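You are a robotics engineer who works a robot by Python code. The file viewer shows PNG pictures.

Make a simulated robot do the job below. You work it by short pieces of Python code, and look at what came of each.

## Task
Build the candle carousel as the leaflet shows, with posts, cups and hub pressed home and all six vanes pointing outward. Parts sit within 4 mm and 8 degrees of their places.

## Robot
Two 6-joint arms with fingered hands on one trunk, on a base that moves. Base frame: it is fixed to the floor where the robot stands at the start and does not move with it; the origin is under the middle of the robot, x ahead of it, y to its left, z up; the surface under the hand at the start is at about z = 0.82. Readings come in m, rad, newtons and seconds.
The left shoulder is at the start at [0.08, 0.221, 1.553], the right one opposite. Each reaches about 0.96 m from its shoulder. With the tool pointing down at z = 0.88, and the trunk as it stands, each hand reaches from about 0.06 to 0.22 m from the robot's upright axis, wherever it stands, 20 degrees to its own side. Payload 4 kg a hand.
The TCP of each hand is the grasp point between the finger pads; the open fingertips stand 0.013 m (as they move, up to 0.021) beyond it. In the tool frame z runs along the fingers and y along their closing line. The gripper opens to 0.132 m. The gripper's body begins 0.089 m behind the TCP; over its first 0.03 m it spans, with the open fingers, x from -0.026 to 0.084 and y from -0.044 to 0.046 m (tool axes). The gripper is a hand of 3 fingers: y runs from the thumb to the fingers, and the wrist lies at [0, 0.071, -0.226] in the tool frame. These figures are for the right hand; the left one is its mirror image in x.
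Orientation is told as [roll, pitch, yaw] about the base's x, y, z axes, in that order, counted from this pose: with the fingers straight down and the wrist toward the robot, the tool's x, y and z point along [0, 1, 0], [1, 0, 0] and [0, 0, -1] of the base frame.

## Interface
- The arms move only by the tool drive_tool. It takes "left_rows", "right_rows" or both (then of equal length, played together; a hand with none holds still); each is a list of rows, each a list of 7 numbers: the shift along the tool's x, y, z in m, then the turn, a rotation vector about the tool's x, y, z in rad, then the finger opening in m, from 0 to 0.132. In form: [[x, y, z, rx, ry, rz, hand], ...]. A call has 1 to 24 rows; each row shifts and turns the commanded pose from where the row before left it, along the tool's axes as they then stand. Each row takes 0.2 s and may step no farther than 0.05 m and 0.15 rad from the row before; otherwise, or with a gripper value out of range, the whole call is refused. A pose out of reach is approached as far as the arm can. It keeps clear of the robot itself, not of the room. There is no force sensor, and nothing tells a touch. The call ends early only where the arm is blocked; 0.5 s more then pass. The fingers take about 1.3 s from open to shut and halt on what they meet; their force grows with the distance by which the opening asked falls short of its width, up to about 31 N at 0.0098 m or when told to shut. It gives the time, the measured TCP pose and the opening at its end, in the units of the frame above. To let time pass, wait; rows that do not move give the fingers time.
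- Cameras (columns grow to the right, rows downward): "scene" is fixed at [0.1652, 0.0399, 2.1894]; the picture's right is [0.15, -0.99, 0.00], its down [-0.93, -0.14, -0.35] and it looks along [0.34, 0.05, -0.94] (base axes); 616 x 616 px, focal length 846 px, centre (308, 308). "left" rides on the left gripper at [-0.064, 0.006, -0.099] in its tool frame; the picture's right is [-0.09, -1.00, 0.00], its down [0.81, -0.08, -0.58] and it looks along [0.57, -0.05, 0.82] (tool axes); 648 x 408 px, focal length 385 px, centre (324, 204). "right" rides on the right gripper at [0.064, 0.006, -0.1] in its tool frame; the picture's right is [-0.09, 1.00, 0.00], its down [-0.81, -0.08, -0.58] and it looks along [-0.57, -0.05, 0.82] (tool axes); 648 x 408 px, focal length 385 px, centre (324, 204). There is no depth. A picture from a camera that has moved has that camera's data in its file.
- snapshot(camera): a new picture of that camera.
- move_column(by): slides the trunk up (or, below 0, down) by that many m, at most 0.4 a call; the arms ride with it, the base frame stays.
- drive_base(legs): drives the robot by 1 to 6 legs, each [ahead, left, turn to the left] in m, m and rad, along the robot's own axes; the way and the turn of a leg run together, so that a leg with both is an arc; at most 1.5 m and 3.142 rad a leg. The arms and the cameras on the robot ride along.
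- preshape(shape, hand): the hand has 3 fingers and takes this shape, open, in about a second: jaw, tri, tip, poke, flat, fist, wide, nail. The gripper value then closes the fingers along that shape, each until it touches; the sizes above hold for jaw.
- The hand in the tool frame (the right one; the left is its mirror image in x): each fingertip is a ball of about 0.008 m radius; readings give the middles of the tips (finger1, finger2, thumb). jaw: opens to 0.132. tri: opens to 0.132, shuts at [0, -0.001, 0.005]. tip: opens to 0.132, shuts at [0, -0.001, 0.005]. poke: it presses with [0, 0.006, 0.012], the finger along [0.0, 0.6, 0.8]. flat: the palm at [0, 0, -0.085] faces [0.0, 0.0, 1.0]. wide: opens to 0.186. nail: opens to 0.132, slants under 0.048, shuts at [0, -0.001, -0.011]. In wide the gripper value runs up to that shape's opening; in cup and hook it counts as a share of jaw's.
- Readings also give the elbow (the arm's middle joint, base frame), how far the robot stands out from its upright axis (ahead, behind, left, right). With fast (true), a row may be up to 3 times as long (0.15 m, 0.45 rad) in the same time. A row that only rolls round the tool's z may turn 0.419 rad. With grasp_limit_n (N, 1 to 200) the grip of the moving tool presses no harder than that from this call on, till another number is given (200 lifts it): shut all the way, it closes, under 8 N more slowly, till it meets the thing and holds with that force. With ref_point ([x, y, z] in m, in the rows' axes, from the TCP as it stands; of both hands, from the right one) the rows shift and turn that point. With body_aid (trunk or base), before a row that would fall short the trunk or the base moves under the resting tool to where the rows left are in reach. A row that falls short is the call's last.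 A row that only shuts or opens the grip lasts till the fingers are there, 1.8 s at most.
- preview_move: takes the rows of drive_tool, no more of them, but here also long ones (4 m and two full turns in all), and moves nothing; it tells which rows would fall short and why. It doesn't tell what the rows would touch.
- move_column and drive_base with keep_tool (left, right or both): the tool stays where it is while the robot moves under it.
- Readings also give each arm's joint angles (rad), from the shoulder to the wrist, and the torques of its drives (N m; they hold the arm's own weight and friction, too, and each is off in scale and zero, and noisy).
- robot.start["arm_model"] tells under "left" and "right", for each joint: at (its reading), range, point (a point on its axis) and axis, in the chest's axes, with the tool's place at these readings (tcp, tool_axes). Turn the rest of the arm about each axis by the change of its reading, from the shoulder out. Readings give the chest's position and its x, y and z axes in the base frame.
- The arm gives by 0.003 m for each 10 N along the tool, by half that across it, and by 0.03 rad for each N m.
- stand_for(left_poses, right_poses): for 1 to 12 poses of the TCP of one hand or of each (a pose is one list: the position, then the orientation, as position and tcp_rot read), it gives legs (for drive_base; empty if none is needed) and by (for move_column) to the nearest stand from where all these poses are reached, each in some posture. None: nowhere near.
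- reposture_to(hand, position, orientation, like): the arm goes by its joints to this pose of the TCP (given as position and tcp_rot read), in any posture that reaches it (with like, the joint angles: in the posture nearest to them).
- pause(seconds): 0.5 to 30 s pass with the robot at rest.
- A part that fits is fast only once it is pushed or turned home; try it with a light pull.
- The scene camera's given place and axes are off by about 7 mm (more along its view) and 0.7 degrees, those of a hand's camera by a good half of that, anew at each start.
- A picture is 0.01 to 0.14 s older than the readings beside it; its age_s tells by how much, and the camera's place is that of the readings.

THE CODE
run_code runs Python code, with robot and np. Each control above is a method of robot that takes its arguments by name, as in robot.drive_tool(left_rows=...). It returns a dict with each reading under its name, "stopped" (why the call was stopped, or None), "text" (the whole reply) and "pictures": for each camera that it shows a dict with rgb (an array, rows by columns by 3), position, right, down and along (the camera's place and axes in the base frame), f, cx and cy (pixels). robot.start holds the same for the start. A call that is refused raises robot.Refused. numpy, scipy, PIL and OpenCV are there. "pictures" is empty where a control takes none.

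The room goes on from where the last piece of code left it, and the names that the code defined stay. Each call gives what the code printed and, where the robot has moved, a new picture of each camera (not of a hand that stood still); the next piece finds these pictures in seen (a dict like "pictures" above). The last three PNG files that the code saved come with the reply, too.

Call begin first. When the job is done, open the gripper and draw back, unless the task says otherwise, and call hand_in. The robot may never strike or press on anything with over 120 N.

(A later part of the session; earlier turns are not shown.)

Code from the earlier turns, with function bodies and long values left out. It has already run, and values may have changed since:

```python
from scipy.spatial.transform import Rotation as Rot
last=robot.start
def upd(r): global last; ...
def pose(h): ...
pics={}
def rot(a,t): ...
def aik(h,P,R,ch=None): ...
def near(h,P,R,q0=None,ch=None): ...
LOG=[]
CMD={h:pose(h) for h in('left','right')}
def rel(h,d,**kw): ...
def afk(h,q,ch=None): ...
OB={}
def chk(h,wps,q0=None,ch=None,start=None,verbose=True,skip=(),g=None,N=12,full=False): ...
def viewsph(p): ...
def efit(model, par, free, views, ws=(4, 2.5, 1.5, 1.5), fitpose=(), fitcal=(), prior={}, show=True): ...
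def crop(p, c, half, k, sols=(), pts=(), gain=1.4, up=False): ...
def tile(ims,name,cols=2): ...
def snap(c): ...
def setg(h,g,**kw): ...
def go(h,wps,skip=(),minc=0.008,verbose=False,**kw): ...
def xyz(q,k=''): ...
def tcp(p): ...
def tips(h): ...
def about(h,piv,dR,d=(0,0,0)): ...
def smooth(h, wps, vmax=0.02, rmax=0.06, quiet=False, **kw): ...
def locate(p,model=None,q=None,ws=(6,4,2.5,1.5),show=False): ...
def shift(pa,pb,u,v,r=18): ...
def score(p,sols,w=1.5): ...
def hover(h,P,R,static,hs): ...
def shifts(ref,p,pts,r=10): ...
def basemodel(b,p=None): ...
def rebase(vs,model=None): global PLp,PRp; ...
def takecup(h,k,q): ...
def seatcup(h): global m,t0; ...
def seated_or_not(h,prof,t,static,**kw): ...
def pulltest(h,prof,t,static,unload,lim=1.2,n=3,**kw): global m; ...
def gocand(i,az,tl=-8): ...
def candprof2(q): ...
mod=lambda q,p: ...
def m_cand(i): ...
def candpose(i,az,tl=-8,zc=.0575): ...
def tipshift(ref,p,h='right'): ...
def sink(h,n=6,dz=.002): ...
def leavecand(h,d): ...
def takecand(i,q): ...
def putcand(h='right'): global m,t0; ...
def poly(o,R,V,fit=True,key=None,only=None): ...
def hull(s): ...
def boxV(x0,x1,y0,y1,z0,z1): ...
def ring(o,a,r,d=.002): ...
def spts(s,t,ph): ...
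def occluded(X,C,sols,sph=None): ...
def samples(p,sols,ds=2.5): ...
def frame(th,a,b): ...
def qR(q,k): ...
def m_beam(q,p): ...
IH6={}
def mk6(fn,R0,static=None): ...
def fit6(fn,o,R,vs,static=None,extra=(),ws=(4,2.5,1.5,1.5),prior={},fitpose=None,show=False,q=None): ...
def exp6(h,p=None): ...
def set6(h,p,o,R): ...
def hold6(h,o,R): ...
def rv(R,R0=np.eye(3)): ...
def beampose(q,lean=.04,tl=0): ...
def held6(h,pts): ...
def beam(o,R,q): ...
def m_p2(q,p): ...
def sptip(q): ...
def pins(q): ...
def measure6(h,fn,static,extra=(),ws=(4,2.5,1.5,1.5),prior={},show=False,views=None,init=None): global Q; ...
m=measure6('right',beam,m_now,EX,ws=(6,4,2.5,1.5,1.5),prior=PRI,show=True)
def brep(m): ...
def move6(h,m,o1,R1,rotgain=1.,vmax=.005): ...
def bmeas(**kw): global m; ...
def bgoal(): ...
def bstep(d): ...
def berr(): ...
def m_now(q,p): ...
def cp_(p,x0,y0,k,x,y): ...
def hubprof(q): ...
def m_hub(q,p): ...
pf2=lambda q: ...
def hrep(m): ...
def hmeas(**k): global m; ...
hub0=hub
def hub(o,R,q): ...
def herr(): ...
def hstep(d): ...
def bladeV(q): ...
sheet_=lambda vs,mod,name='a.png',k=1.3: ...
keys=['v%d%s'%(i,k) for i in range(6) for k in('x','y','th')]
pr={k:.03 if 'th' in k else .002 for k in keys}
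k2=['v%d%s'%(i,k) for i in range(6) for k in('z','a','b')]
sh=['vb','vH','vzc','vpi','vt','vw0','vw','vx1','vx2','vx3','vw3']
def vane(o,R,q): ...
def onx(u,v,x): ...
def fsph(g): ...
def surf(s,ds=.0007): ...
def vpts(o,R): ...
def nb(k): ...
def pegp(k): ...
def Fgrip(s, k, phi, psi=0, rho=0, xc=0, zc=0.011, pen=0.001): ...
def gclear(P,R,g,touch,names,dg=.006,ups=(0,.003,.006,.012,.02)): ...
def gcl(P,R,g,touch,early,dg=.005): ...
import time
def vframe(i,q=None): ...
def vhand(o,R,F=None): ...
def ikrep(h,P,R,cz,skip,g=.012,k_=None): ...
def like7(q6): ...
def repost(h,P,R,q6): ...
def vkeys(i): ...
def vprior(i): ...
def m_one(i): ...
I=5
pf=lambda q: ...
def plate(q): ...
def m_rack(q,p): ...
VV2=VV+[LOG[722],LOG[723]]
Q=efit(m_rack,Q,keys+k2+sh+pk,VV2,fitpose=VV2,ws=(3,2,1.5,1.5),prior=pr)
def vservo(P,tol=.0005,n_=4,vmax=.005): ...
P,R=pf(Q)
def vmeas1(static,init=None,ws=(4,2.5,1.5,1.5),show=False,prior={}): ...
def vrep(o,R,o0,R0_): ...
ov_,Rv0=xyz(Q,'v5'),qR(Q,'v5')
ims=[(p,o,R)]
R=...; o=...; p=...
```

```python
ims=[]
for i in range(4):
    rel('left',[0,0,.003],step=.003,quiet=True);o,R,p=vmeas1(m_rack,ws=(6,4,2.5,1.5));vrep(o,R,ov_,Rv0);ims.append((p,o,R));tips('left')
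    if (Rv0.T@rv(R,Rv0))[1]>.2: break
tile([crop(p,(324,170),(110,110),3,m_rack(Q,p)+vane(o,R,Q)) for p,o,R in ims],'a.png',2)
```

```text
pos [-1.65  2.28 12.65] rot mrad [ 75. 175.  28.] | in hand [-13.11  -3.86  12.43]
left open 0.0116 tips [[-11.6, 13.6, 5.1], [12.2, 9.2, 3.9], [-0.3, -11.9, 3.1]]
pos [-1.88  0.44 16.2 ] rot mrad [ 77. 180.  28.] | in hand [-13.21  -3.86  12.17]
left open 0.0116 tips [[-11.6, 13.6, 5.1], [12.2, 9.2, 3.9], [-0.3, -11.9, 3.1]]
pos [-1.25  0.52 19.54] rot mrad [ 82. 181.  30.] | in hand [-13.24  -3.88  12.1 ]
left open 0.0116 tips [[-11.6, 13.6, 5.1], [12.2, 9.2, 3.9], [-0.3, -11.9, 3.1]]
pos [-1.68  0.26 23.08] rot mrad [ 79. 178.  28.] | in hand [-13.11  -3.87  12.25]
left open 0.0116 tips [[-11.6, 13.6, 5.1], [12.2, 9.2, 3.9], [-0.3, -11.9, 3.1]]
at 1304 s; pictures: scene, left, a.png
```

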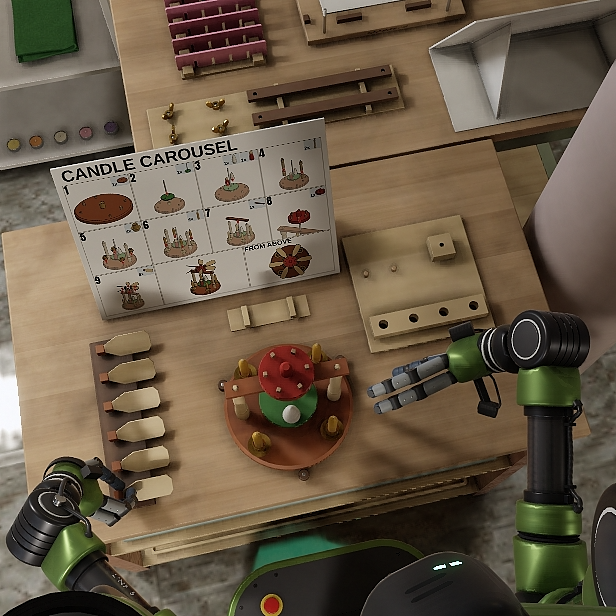

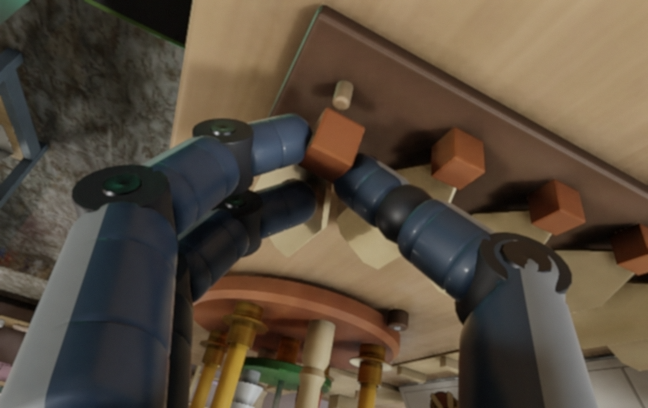

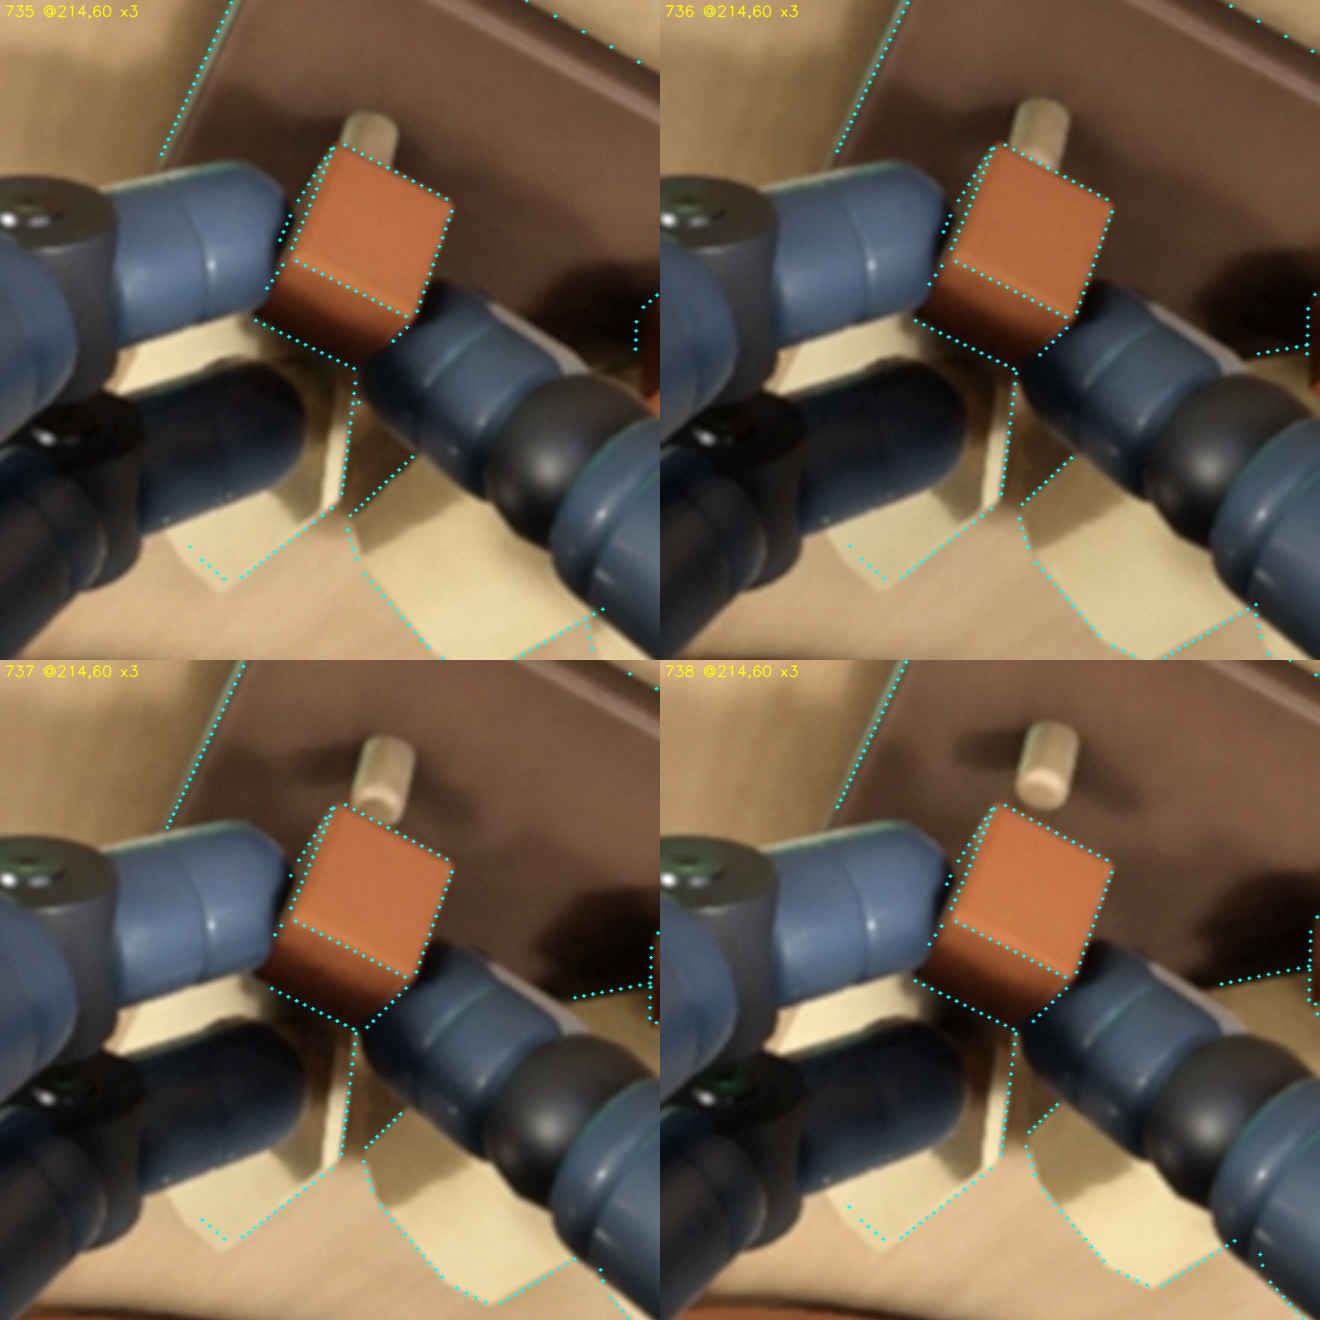

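```python
OB.pop('vane5');OB.pop('fan',None)
VPTS=[(0,0,.008,.011)]+[(x,y*w,.011+y*w*.68,.006) for x,w in[(.02,.008),(.035,.012),(.05,.012),(.065,.012),(.08,.009)] for y in(-1,0,1)]
held6('left',VPTS)
HUB=[np.array([.4939,.1233,1.0225]),rot([0,0,1],np.radians(109.2))]
def hubth(): return np.degrees(np.arctan2(HUB[1][1,0],HUB[1][0,0]))
def pegf(k,H=None):
    o,R=H or HUB;Rk=R@rot([0,0,1],k*np.pi/3);return o+Rk@[Q['wP'],0,Q['wT']],Rk
KP_=2;og,Rg=pegf(KP_);print(np.degrees(np.arctan2(Rg[1,0],Rg[0,0])))
def carry(h,P,R,z1=1.02):
    P0,R0_=CMD[h];q0=near(h,P0,R0_)[0]
    P1=np.array([P0[0],P0[1],z1]);q1=near(h,P1,R0_,q0)[0];P2=P+[0,0,.012];q2=near(h,P2,R,q1)[0];print(np.round(q1,2),np.round(q2,2))
    W=[(P1,R0_)];N=14
    for t in np.linspace(0,1,N+1)[1:]:
        Pj,Rj=afk(h,q1+(q2-q1)*t)[:2];Pl=P1+(P2-P1)*t;Pl[2]=P1[2]+(P2[2]-P1[2])*min(1,t*1.8)+.01*np.sin(np.pi*t);W.append((Pl,Rj))
    W[-1]=(P2,R);return W+[(P,R)]
P,R=hold6('left',og+[0,0,.034],Rg);print(aik('left',P,R)[:2])
W=carry('left',P,R);chk('left',W,N=3)
```

```text
-130.8
[(array([-0.3059,  0.1502,  1.8788,  0.579 , -1.745 ,  3.0847]), -0.08269754160842657), (array([-0.3059,  0.1502,  1.8788, -2.5626,  1.745 , -0.0569]), 0.26217488738152195)]
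[ 0.63 -0.32  2.19 -2.7   1.4  -0.1 ] [-0.31  0.16  1.9  -2.56  1.77 -0.04]
wp [0.312  0.3557 1.02  ] q [ 0.63 -0.32  2.19 -2.7   1.4  -0.1 ] margin 0.16 min 0.16 jump 0.16 clear (0.04, 'vane4')
wp [0.3235 0.3371 1.0322] q [ 0.56 -0.31  2.21 -2.69  1.45 -0.08] margin 0.17 min 0.16 jump 0.16 clear (0.112, 'beam10')
wp [0.335  0.3185 1.0444] q [ 0.49 -0.29  2.24 -2.69  1.49 -0.06] margin 0.18 min 0.16 jump 0.16 clear (0.1, 'beam10')
wp [0.3464 0.2999 1.0563] q [ 0.42 -0.27  2.25 -2.68  1.54 -0.04] margin 0.18 min 0.16 jump 0.16 clear (0.093, 'beam10')
wp [0.3579 0.2813 1.0679] q [ 0.34 -0.24  2.26 -2.67  1.58 -0.02] margin 0.19 min 0.16 jump 0.16 clear (0.091, 'beam10')
wp [0.3694 0.2627 1.0791] q [ 0.27 -0.21  2.27 -2.66  1.63 -0.  ] margin 0.2 min 0.16 jump 0.16 clear (0.091, 'hubtop')
wp [0.3809 0.2441 1.0898] q [ 0.2  -0.17  2.27 -2.65  1.67  0.02] margin 0.21 min 0.16 jump 0.16 clear (0.082, 'hubtop')
wp [0.3924 0.2255 1.1001] q [ 0.13 -0.13  2.26 -2.64  1.71  0.04] margin 0.22 min 0.16 jump 0.16 clear (0.078, 'hubtop')
wp [0.4039 0.2069 1.1076] q [ 0.06 -0.09  2.24 -2.63  1.74  0.05] margin 0.24 min 0.16 jump 0.16 clear (0.076, 'hubtop')
wp [0.4153 0.1883 1.1069] q [-0.01 -0.05  2.2  -2.62  1.75  0.05] margin 0.25 min 0.16 jump 0.16 clear (0.066, 'hubtop')
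wp [0.4268 0.1697 1.1057] q [-0.08 -0.01  2.15 -2.6   1.76  0.04] margin 0.25 min 0.16 jump 0.16 clear (0.052, 'hubtop')
wp [0.4383 0.1511 1.1041] q [-0.14  0.03  2.1  -2.59  1.76  0.03] margin 0.24 min 0.16 jump 0.16 clear (0.042, 'knob')
wp [0.4498 0.1325 1.1022] q [-0.2   0.07  2.04 -2.58  1.77  0.01] margin 0.24 min 0.16 jump 0.16 clear (0.032, 'knob')
wp [0.4613 0.1139 1.1001] q [-0.25  0.11  1.97 -2.57  1.77 -0.01] margin 0.24 min 0.16 jump 0.16 clear (0.025, 'knob')
wp [0.4728 0.0953 1.0979] q [-0.31  0.16  1.9  -2.56  1.77 -0.04] margin 0.23 min 0.16 jump 0.16 clear (0.022, 'knob')
wp [0.4728 0.0953 1.0859] q [-0.31  0.15  1.88 -2.56  1.74 -0.06] margin 0.26 min 0.16 jump 0.16 clear (0.014, 'knob')
at 1304 s; pictures: none, as the robot has not moved
```

```python
go('left',W,step=.025,rstep=.06)
Q.update(wx=HUB[0][0],wy=HUB[0][1],wz=HUB[0][2],wth=np.radians(109.2),wa=0.,wb=0.)
DTH=np.radians(198.7-109.2);PLACED=[]
def hubf(q): return xyz(q,'w'),qR(q,'w')
def m_top(q,p):
    H=hubf(q);q2=dict(q,rth=q['wth']+DTH)
    S=m_now(q2,p)+hub0(*H,q)
    for k in PLACED:
        o,R=pegf(k,H);S+=vane(o+R@np.array([0,0,q.get('V%dz'%k,0)]),R@Rot.from_rotvec([q.get('V%dr%s'%(k,a),0) for a in 'xyz']).as_matrix(),q)
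    return S
HPR=dict(wx=.0005,wy=.0005,wz=.0003,wth=.05,wa=.004,wb=.004)
def vmeas(ws=(4,2.5,1.5,1.5),show=False,prior={},views=None):
    global Q,m
    vs=views or[snap('left'),snap('right')]
    o,R=exp6('left',vs[0])
    for p in vs: efit(lambda q,p:m_top(q,p)+[dict(s,fit=False) for s in vane(o,R,q)],Q,[],[p],fitpose=[p],ws=(6,4,2.5),show=False)
    pr_=dict(HPR,hx=.001,hy=.001,hz=.001,hrx=.03,hry=.03,hrz=.03);pr_.update(prior)
    o,R,q_=fit6(vane,*exp6('left',vs[0]),vs,m_top,list(HPR),ws,pr_,show=show);Q=q_;set6('left',vs[0],o,R)
    m=(o,R,vs,(lambda q,p:m_top(q,p)+vane(o,R,q)));vrep2();return m
def verr():
    og,Rg=pegf(KP_,hubf(Q));return Rg.T@(m[0]-og),Rg.T@rv(m[1],Rg)
def vrep2():
    e,r=verr();print('vane-peg mm',np.round(e*1e3,2),'rot mrad',np.round(r*1e3),'| hub',np.round((xyz(Q,'w')-HUB[0])*1e3,1),'th %.1f'%np.degrees(Q['wth']),'| in hand',np.round(IH6['left'][0]*1e3,1))
def vshow(name='a.png',k=3.2):
    c=m[0]+m[1][:,0]*.012;tile([crop(p,c,(100,85),k,mod) for mod_ in(1,0) for p in m[2] for mod in[m[3](Q,p) if mod_ else()]],name)
vmeas(ws=(6,4,2.5,1.5,1.5),show=True);vshow()
```

```text
left t 1312.7 P [0.4747 0.0977 1.085 ] err mm [ 1.9  2.4 -0.9] mrad [1. 1. 2.] open 0.0111 q [-0.3   0.14  1.9  -2.56  1.75 -0.06] cz 1.5402
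n [498, 1510] med [0.5, 0.48]
hx=475.83(0.11) hy=103.59(0.19) hz=1067.18(0.11) hrx=5.21(1.98) hry=-57.35(2.69) hrz=-10.76(2.21) wx=493.95(0.07) wy=123.55(0.13) wz=1022.60(0.08) wth=1903.19(1.45) wa=-3.76(1.50) wb=-5.23(1.87)
vane-peg mm [-3.35 -0.63 32.91] rot mrad [41. 36. -6.] | hub [0.  0.3 0.1] th 109.0 | in hand [-13.3  -4.8  12. ]
at 1313 s; pictures: scene, left, a.png
```

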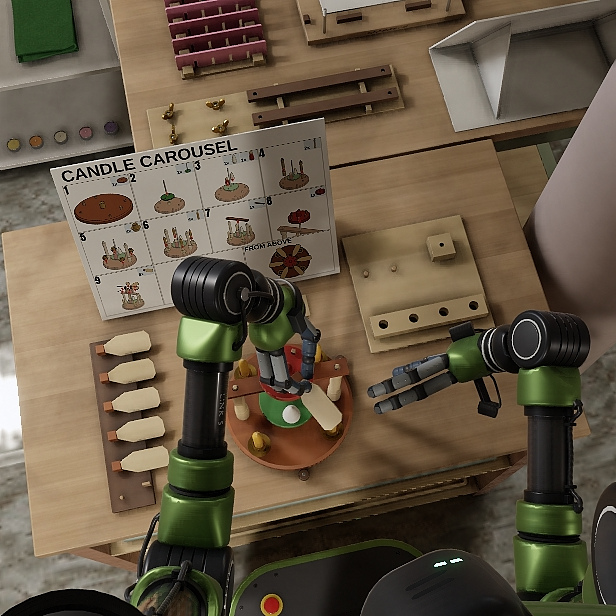

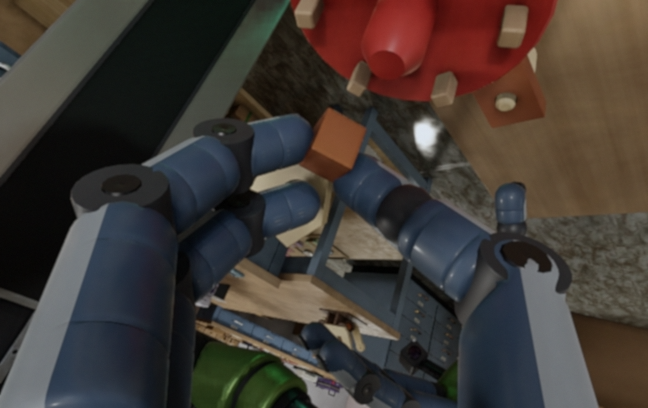

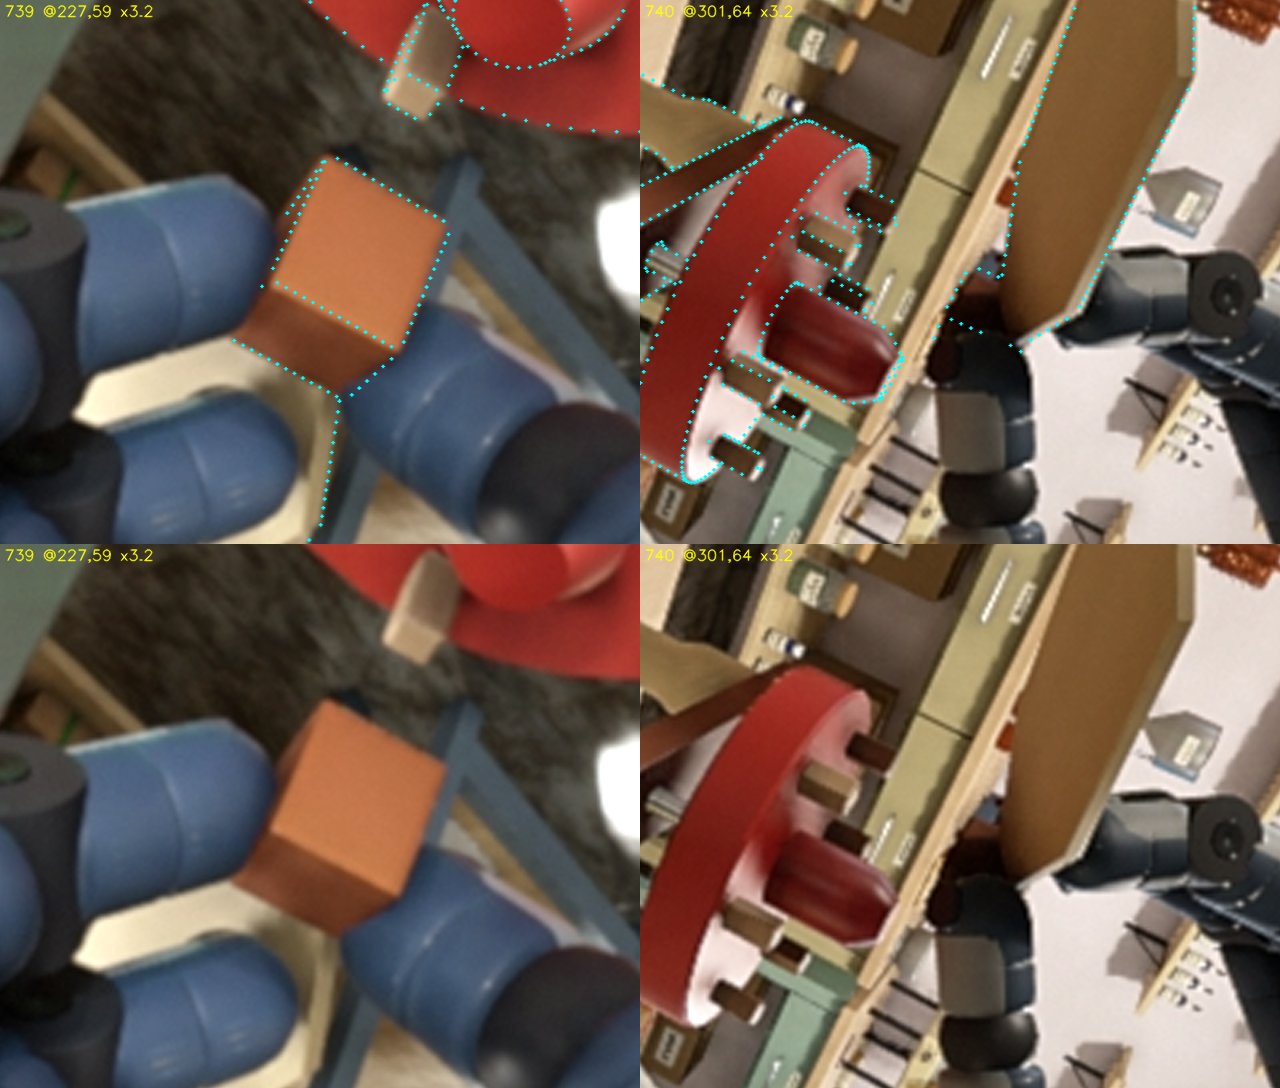

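```python
pa=m[2][0];upd(robot.pause(seconds=4));pb=snap('left')
print(shift(pa,pb,340,135,24),shift(LOG[738],pa,340,135,14),shift(pa,pb,300,235,14))
tile([crop(p,(310,185),(70,85),4.5) for p in(LOG[738],pa,pb)],'a.png',3)
tile([crop(m[2][1],m[0]+m[1][:,0]*.04,(90,110),4.5,mod) for mod in(m[3](Q,m[2][1]),())],'b.png',2)
```

```text
(1.0, array([-0.04,  0.08], dtype=float32)) None (0.98, array([-0.68, -0.36], dtype=float32))
at 1317 s; pictures: scene, a.png, b.png
```

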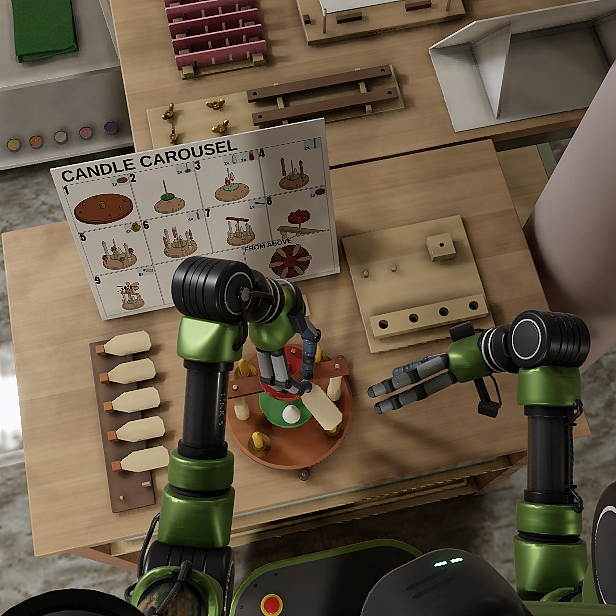

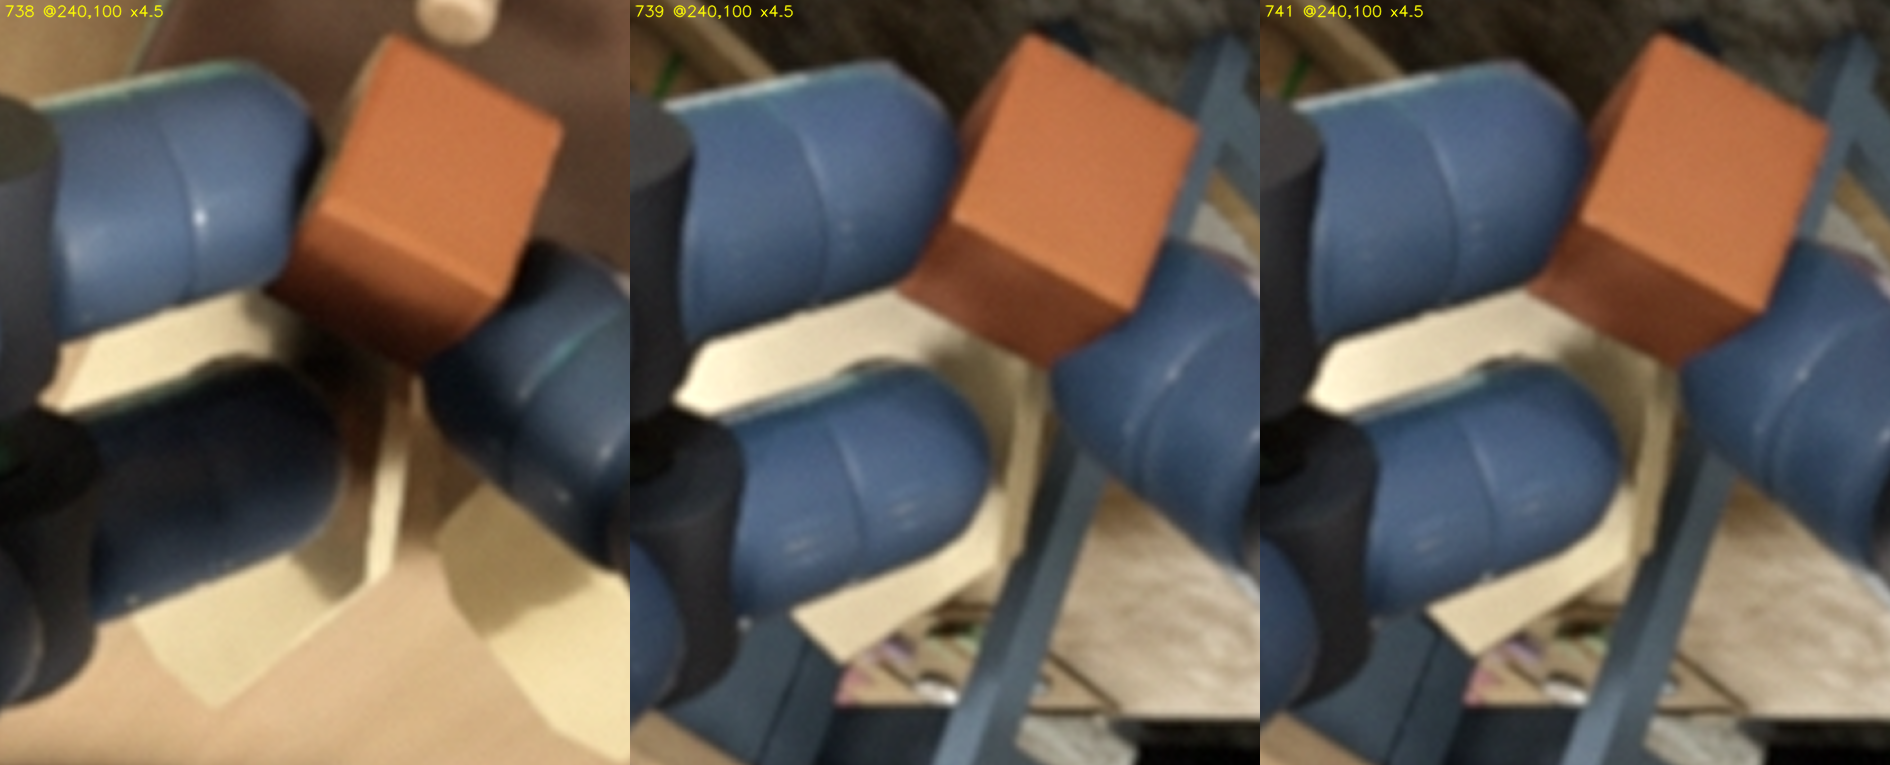

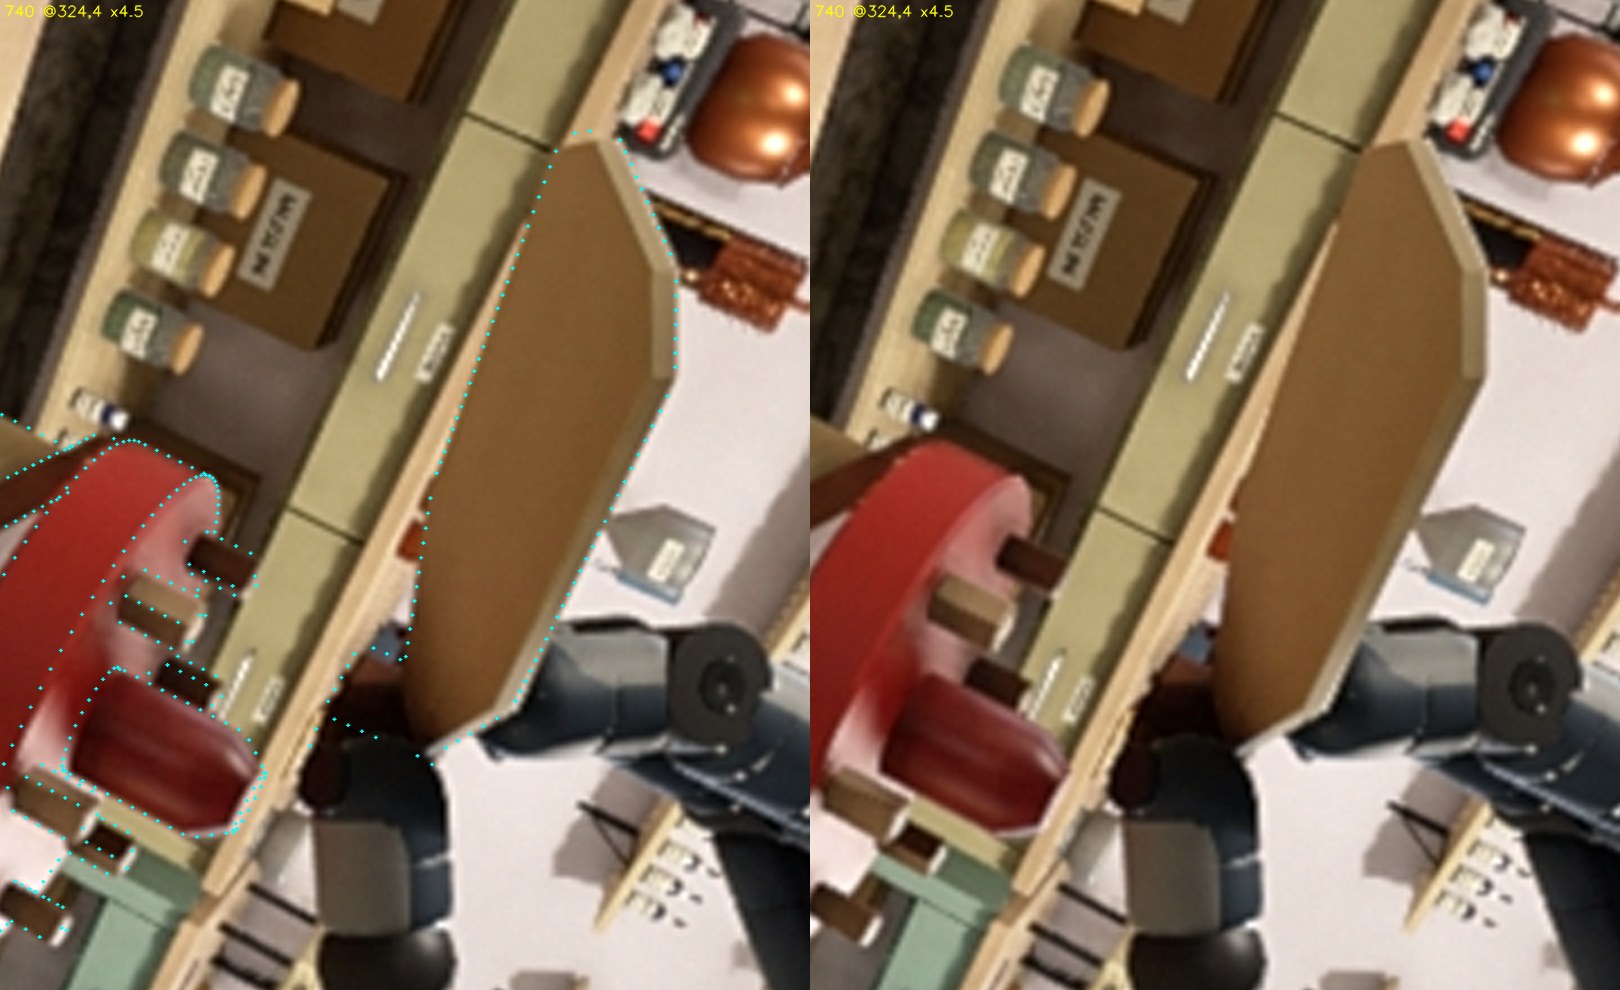

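```python
vs=m[2];Rm=m[1]
def mj(q,p):
    if p['id']<735:
        return plate(q)+sum([vane(xyz(q,'v%d'%i),qR(q,'v%d'%i),q) for i in range(6)],[])
    return mk6(vane,Rm,m_top)(q,p)
q_=dict(Q,vt=.001,vpi=np.radians(34.5),hx=m[0][0],hy=m[0][1],hz=m[0][2],hrx=0.,hry=0.,hrz=0.)
pr2=dict(pr,hx=.001,hy=.001,hz=.001,hrx=.03,hry=.03,hrz=.03);pr2.update({k:.03 for k in k2 if k[-1]!='z'})
q_=efit(mj,q_,keys+k2+[s for s in sh if s!='vt']+['hx','hy','hz','hrx','hry','hrz'],VV2+vs,fitpose=VV2+vs,ws=(2.5,1.5,1.5),prior=pr2)
Q=q_
vmeas(show=True)
```

```text
n [672, 811, 833, 853, 1047, 881, 669, 600, 504, 1506] med [0.17, 0.16, 0.19, 0.21, 0.23, 0.22, 0.28, 0.28, 0.49, 0.47]
v0x=542.10(0.16) v0y=451.53(0.07) v0th=-1209.91(1.88) v1x=494.80(0.12) v1y=433.59(0.05) v1th=-1207.87(1.42) v2x=447.83(0.09) v2y=415.66(0.05) v2th=-1209.59(0.93) v3x=400.83(0.08) v3y=397.68(0.05) v3th=-1209.43(0.79) v4x=353.56(0.07) v4y=379.67(0.05) v4th=-1207.85(0.72) v5x=306.46(0.06) v5y=361.70(0.07) v5th=-1209.08(0.74) v0z=826.59(0.16) v0a=6.21(5.79) v0b=5.41(3.45) v1z=826.75(0.13) v1a=13.99(4.70) v1b=7.79(2.82) v2z=826.49(0.10) v2a=7.15(3.38) v2b=8.03(1.97) v3z=826.34(0.10) v3a=3.54(2.93) v3b=8.30(1.62) v4z=826.32(0.11) v4a=6.93(2.83) v4b=8.07(1.61) v5z=826.19(0.12) v5a=2.84(3.11) v5b=7.60(2.00) vb=6.99(0.01) vH=15.17(0.05) vzc=10.91(0.06) vpi=598.96(2.71) vw0=6.92(0.03) vw=17.93(0.02) vx1=30.17(0.07) vx2=78.48(0.10) vx3=84.62(0.06) vw3=10.15(0.12) hx=475.82(0.09) hy=104.49(0.13) hz=1067.70(0.10) hrx=29.59(2.62) hry=22.05(2.97) hrz=-11.15(2.51)
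n [513, 1498] med [0.46, 0.47]
hx=476.45(0.10) hy=104.36(0.17) hz=1067.57(0.10) hrx=37.46(2.00) hry=6.46(2.65) hrz=-20.74(1.98) wx=494.02(0.07) wy=123.58(0.13) wz=1022.60(0.08) wth=1901.86(1.45) wa=-3.66(1.50) wb=-7.33(1.82)
vane-peg mm [-4.34 -0.73 33.34] rot mrad [ 14.  58. -26.] | hub [0.1 0.3 0.1] th 109.0 | in hand [-14.1  -4.4  10.9]
at 1317 s; pictures: none, as the robot has not moved
```

```python
viewsph0=viewsph
def snap(c):
    r=robot.snapshot(camera=c); p=dict(r['pictures'][c]); p['cam']=c
    for h in('left','right'): p[h+'_pose']=pose(h);p[h+'_g']=last[h+'_opening'];p[h+'_cmd']=CMD[h];p[h+'_tips']=np.array(last[h+'_fingertips'])
    p['id']=len(LOG);LOG.append(p); pics[c]=p; return p
def fsph_t(T):
    S,l=fsph(.012);S=S.copy();N=19
    for k in range(3):
        y0=S[k*N,1];d=T[k][1]-y0;w=np.r_[np.linspace(1,.85,7),np.linspace(.85,.6,7),np.linspace(.6,0,5)]
        S[k*N:(k+1)*N,1]+=d*w
        if k==2: S[k*N:(k+1)*N,2]+=(.003-.0043)*w
        else: S[k*N:(k+1)*N,2]+=(.0044-.005)*w
    S[:,3]+=.0005;return S
def viewsph(p):
    if p.get('left_g',.132)>.03: return viewsph0(p)
    T=p.get('left_tips',np.array(last['left_fingertips']));H=fsph_t(T)
    P,R=tcp(p) if p['cam']=='left' else p['left_pose'];return np.c_[P+H[:,:3]@R.T,H[:,3]]
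def vane(o,R,q,sil=True):
    b=q['vb']
    return [poly(o,R,boxV(-b,b,-b,b,0,q['vH'])),dict(poly(o+R[:,2]*q['vzc'],R@rot([1,0,0],q['vpi']),bladeV(q),only=lambda a,c:max(a[0],c[0])>.01),sil=sil)]
vs=m[2];ih=IH6['left'];rs=np.random.RandomState(0)
for i in range(5):
    IH6['left']=(ih[0]+rs.randn(3)*.0006,ih[1]@Rot.from_rotvec(rs.randn(3)*.02).as_matrix())
    vmeas(views=vs,ws=(4,2.5,2,1.5,1.5),prior=dict(hx=.002,hy=.002,hz=.002,hrx=.06,hry=.06,hrz=.06))
vshow(k=3.6)
```

```text
vane-peg mm [-4.59 -0.66 33.5 ] rot mrad [ 48.  70. -55.] | hub [0.1 0.3 0.1] th 109.0 | in hand [-14.2  -4.4  10.6]
vane-peg mm [-4.38 -0.72 33.38] rot mrad [ 14.  57. -26.] | hub [0.1 0.4 0.1] th 109.0 | in hand [-14.1  -4.4  10.9]
vane-peg mm [-4.25 -0.88 33.26] rot mrad [ -8.  84. -14.] | hub [0.1 0.4 0.1] th 109.0 | in hand [-14.1  -4.2  11. ]
vane-peg mm [-4.39 -0.72 33.39] rot mrad [ 15.  57. -27.] | hub [0.2 0.4 0.1] th 109.0 | in hand [-14.1  -4.4  10.9]
vane-peg mm [-5.12 -0.7  33.88] rot mrad [39. 69. 14.] | hub [0.1 0.4 0.2] th 109.0 | in hand [-14.4  -4.5  10. ]
at 1317 s; pictures: a.png
```

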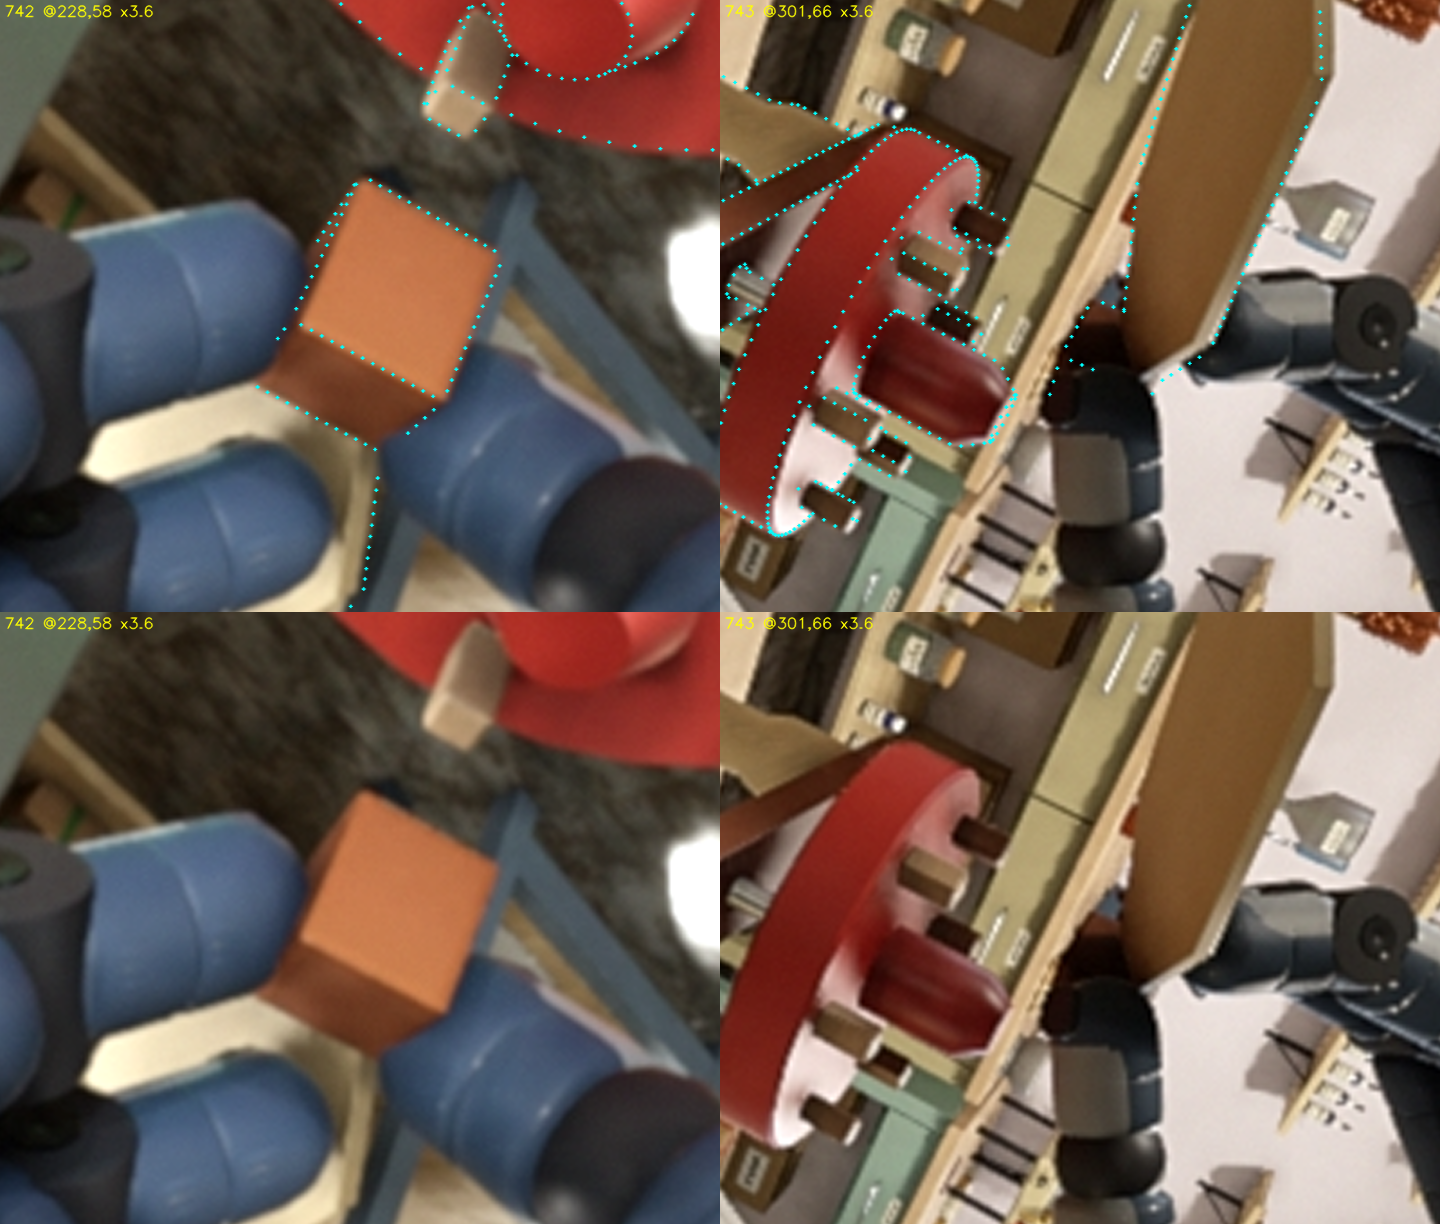

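```python
def vmulti(vs,o,R,N=10,sp_=.0006,sr=.025,seed=0,verbose=False):
    rs=np.random.RandomState(seed);occ=[dict(s,fit=False) for s in m_top(Q,None)[-(7+2*len(PLACED)):]];out=[]
    for i in range(N):
        o1=o+(rs.randn(3)*sp_ if i else 0);R1=Rot.from_rotvec(rs.randn(3)*sr*(i>0)).as_matrix()@R
        o1,R1,_=fit6(vane,o1,R1,vs,lambda q,p:occ,ws=(5,3,2,1.5),prior=dict(hx=.002,hy=.002,hz=.002,hrx=.08,hry=.08,hrz=.08),fitpose=[])
        sc=[score(p,occ+vane(o1,R1,Q,sil=False)) for p in vs];out.append((sum(sc),o1,R1,sc))
    out.sort(key=lambda x:-x[0]);og,Rg=pegf(KP_,hubf(Q))
    if verbose:
        for s_,o1,R1,sc in out: print(np.round(sc,3),np.round(Rg.T@(o1-og)*1e3,2),np.round(Rg.T@rv(R1,Rg)*1e3))
    return out[0][1:3]
t_=time.time();o,R=vmulti(vs,m[0],m[1],N=14,sr=.03,verbose=True);print(time.time()-t_)
tile([crop(vs[0],(310,185),(70,85),5,vane(o,R,Q,False)),crop(vs[1],o+R[:,0]*.04,(70,85),5,vane(o,R,Q,False))],'a.png',2)
```

```text
[0.59  0.516] [-4.36 -0.72 33.35] [ 15.  57. -27.]
[0.59  0.516] [-4.38 -0.72 33.36] [ 15.  57. -27.]
[0.589 0.515] [-4.39 -0.72 33.37] [ 15.  57. -27.]
[0.59  0.494] [-4.61 -0.75 33.52] [ 17.  59. -26.]
[0.529 0.524] [-4.04 -0.7  33.18] [ 12.  52. -16.]
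[0.653 0.262] [-3.94 -0.66 32.99] [12. 88. -8.]
[0.649 0.261] [-3.87 -0.63 32.96] [13. 88. -8.]
[0.515 0.376] [-5.48 -0.83 34.09] [41. 74.  8.]
[0.482 0.409] [-4.88 -0.73 33.7 ] [ 39.  68. -39.]
[0.501 0.378] [-5.22 -0.75 33.93] [39. 70. 13.]
[0.495 0.373] [-5.21 -0.76 33.92] [42. 70. 13.]
[0.435 0.355] [-3.79 -0.6  33.17] [ 75.  32. -37.]
[0.543 0.2  ] [-4.69 -0.57 33.19] [ 41. 110.   9.]
[0.415 0.313] [-3.15  0.09 32.73] [62. 14.  1.]
3.466270685195923
at 1317 s; pictures: a.png
```

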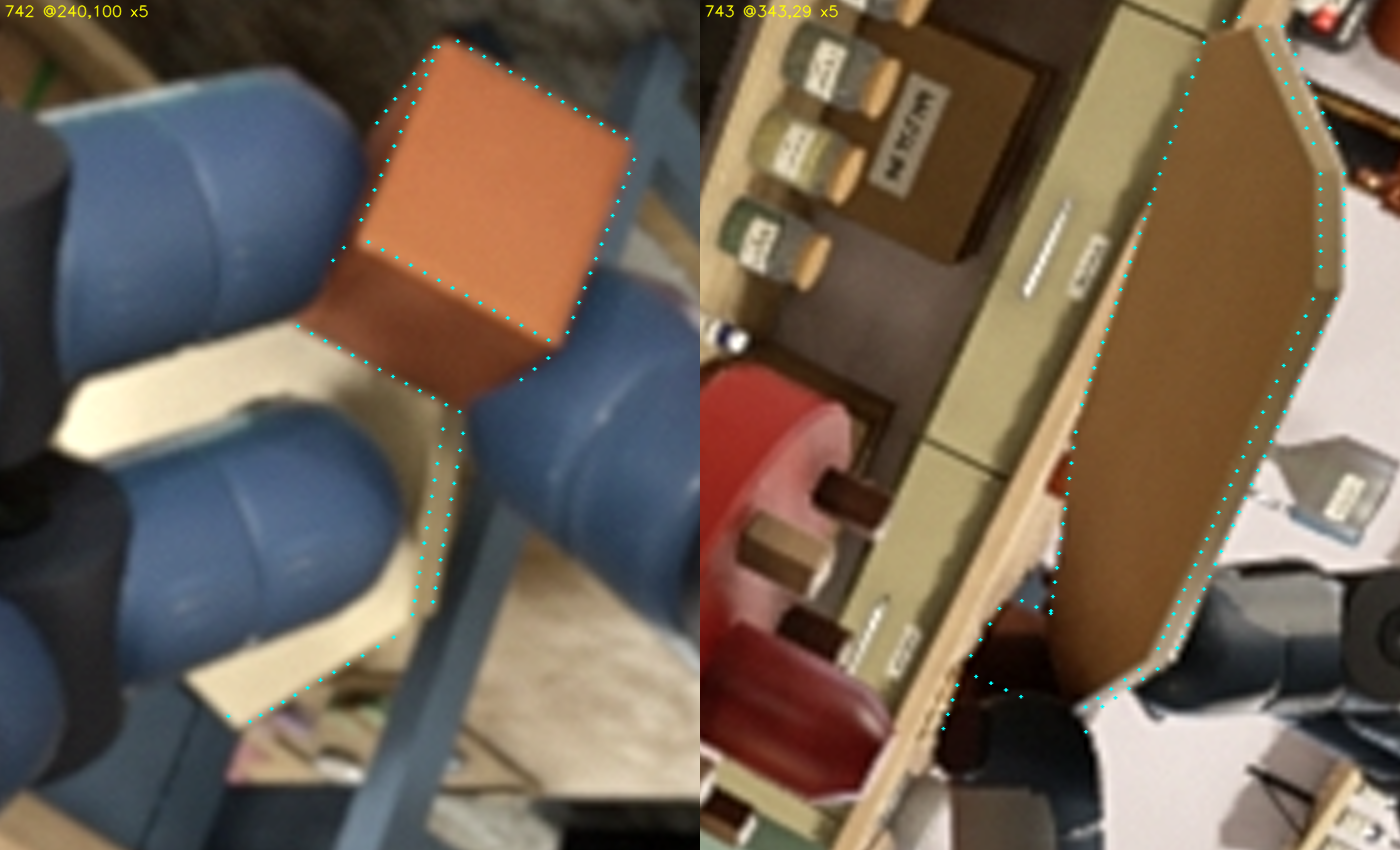

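```python
def vmove(e_goal,rotgain=1.,e=None,r=None):
    og,Rg=pegf(KP_,hubf(Q))
    if e is None: e,r=verr()
    o=og+Rg@e;dR=Rot.from_rotvec(-Rg@np.array(r)*rotgain).as_matrix();off=CMD['left'][0]-tcp(m[2][0])[0]
    smooth('left',[about('left',o+off,dR,Rg@(np.array(e_goal)-e))],vmax=.005,rmax=.03,quiet=True)
vmove([0,0,.0165],e=np.array([-.0041,-.0007,.0332]),r=[.014,.068,-.018])
set6('left',vs[0],o,R)
def vmeas2(N=8,verbose=False,ws=(2.5,1.5,1.5)):
    vs=[snap('left'),snap('right')];o,R=exp6('left',vs[0])
    for p in vs: efit(lambda q,p:m_top(q,p)+[dict(s,fit=False) for s in vane(o,R,q)],Q,[],[p],fitpose=[p],ws=(7,4,2.5,1.5),show=False)
    o,R=vmulti(vs,*exp6('left',vs[0]),N=N,verbose=verbose);set6('left',vs[0],o,R)
    return vmeas(views=vs,ws=ws)
vmeas2(12,True)
o,R,vs=m[:3]
tile([crop(vs[0],(320,150),(90,110),4,m[3](Q,vs[0])),crop(vs[1],o+R[:,0]*.025,(90,110),4,m[3](Q,vs[1]))],'a.png',2)
```

```text
[0.535 0.502] [ 2.1   0.35 17.32] [  8. -15.  -3.]
[0.531 0.503] [ 2.1   0.33 17.31] [  8. -15.  -3.]
[0.531 0.503] [ 2.1   0.34 17.32] [  8. -15.  -3.]
[0.531 0.503] [ 2.11  0.34 17.31] [  8. -15.  -3.]
[0.53  0.503] [ 2.11  0.34 17.31] [  8. -15.  -3.]
[0.53  0.502] [ 2.11  0.34 17.31] [  8. -15.  -3.]
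[0.527 0.464] [ 3.39  0.56 16.7 ] [  9. -26. -10.]
[0.429 0.457] [ 2.51  0.15 17.07] [ 21. -11. -65.]
[0.501 0.358] [ 0.02 -0.1  18.31] [19. 12. 13.]
[0.545 0.246] [ 3.34  0.29 16.64] [-11. -39. -16.]
[0.498 0.238] [ 2.79  0.5  16.71] [ 0. 21.  5.]
[0.325 0.384] [ 3.39  0.87 16.89] [ 75. -39. -14.]
vane-peg mm [ 2.15  0.35 17.17] rot mrad [  5. -14.  -6.] | hub [0.1 0.3 0.3] th 109.1 | in hand [-13.5  -4.5  11.6]
at 1318 s; pictures: scene, left, a.png
```

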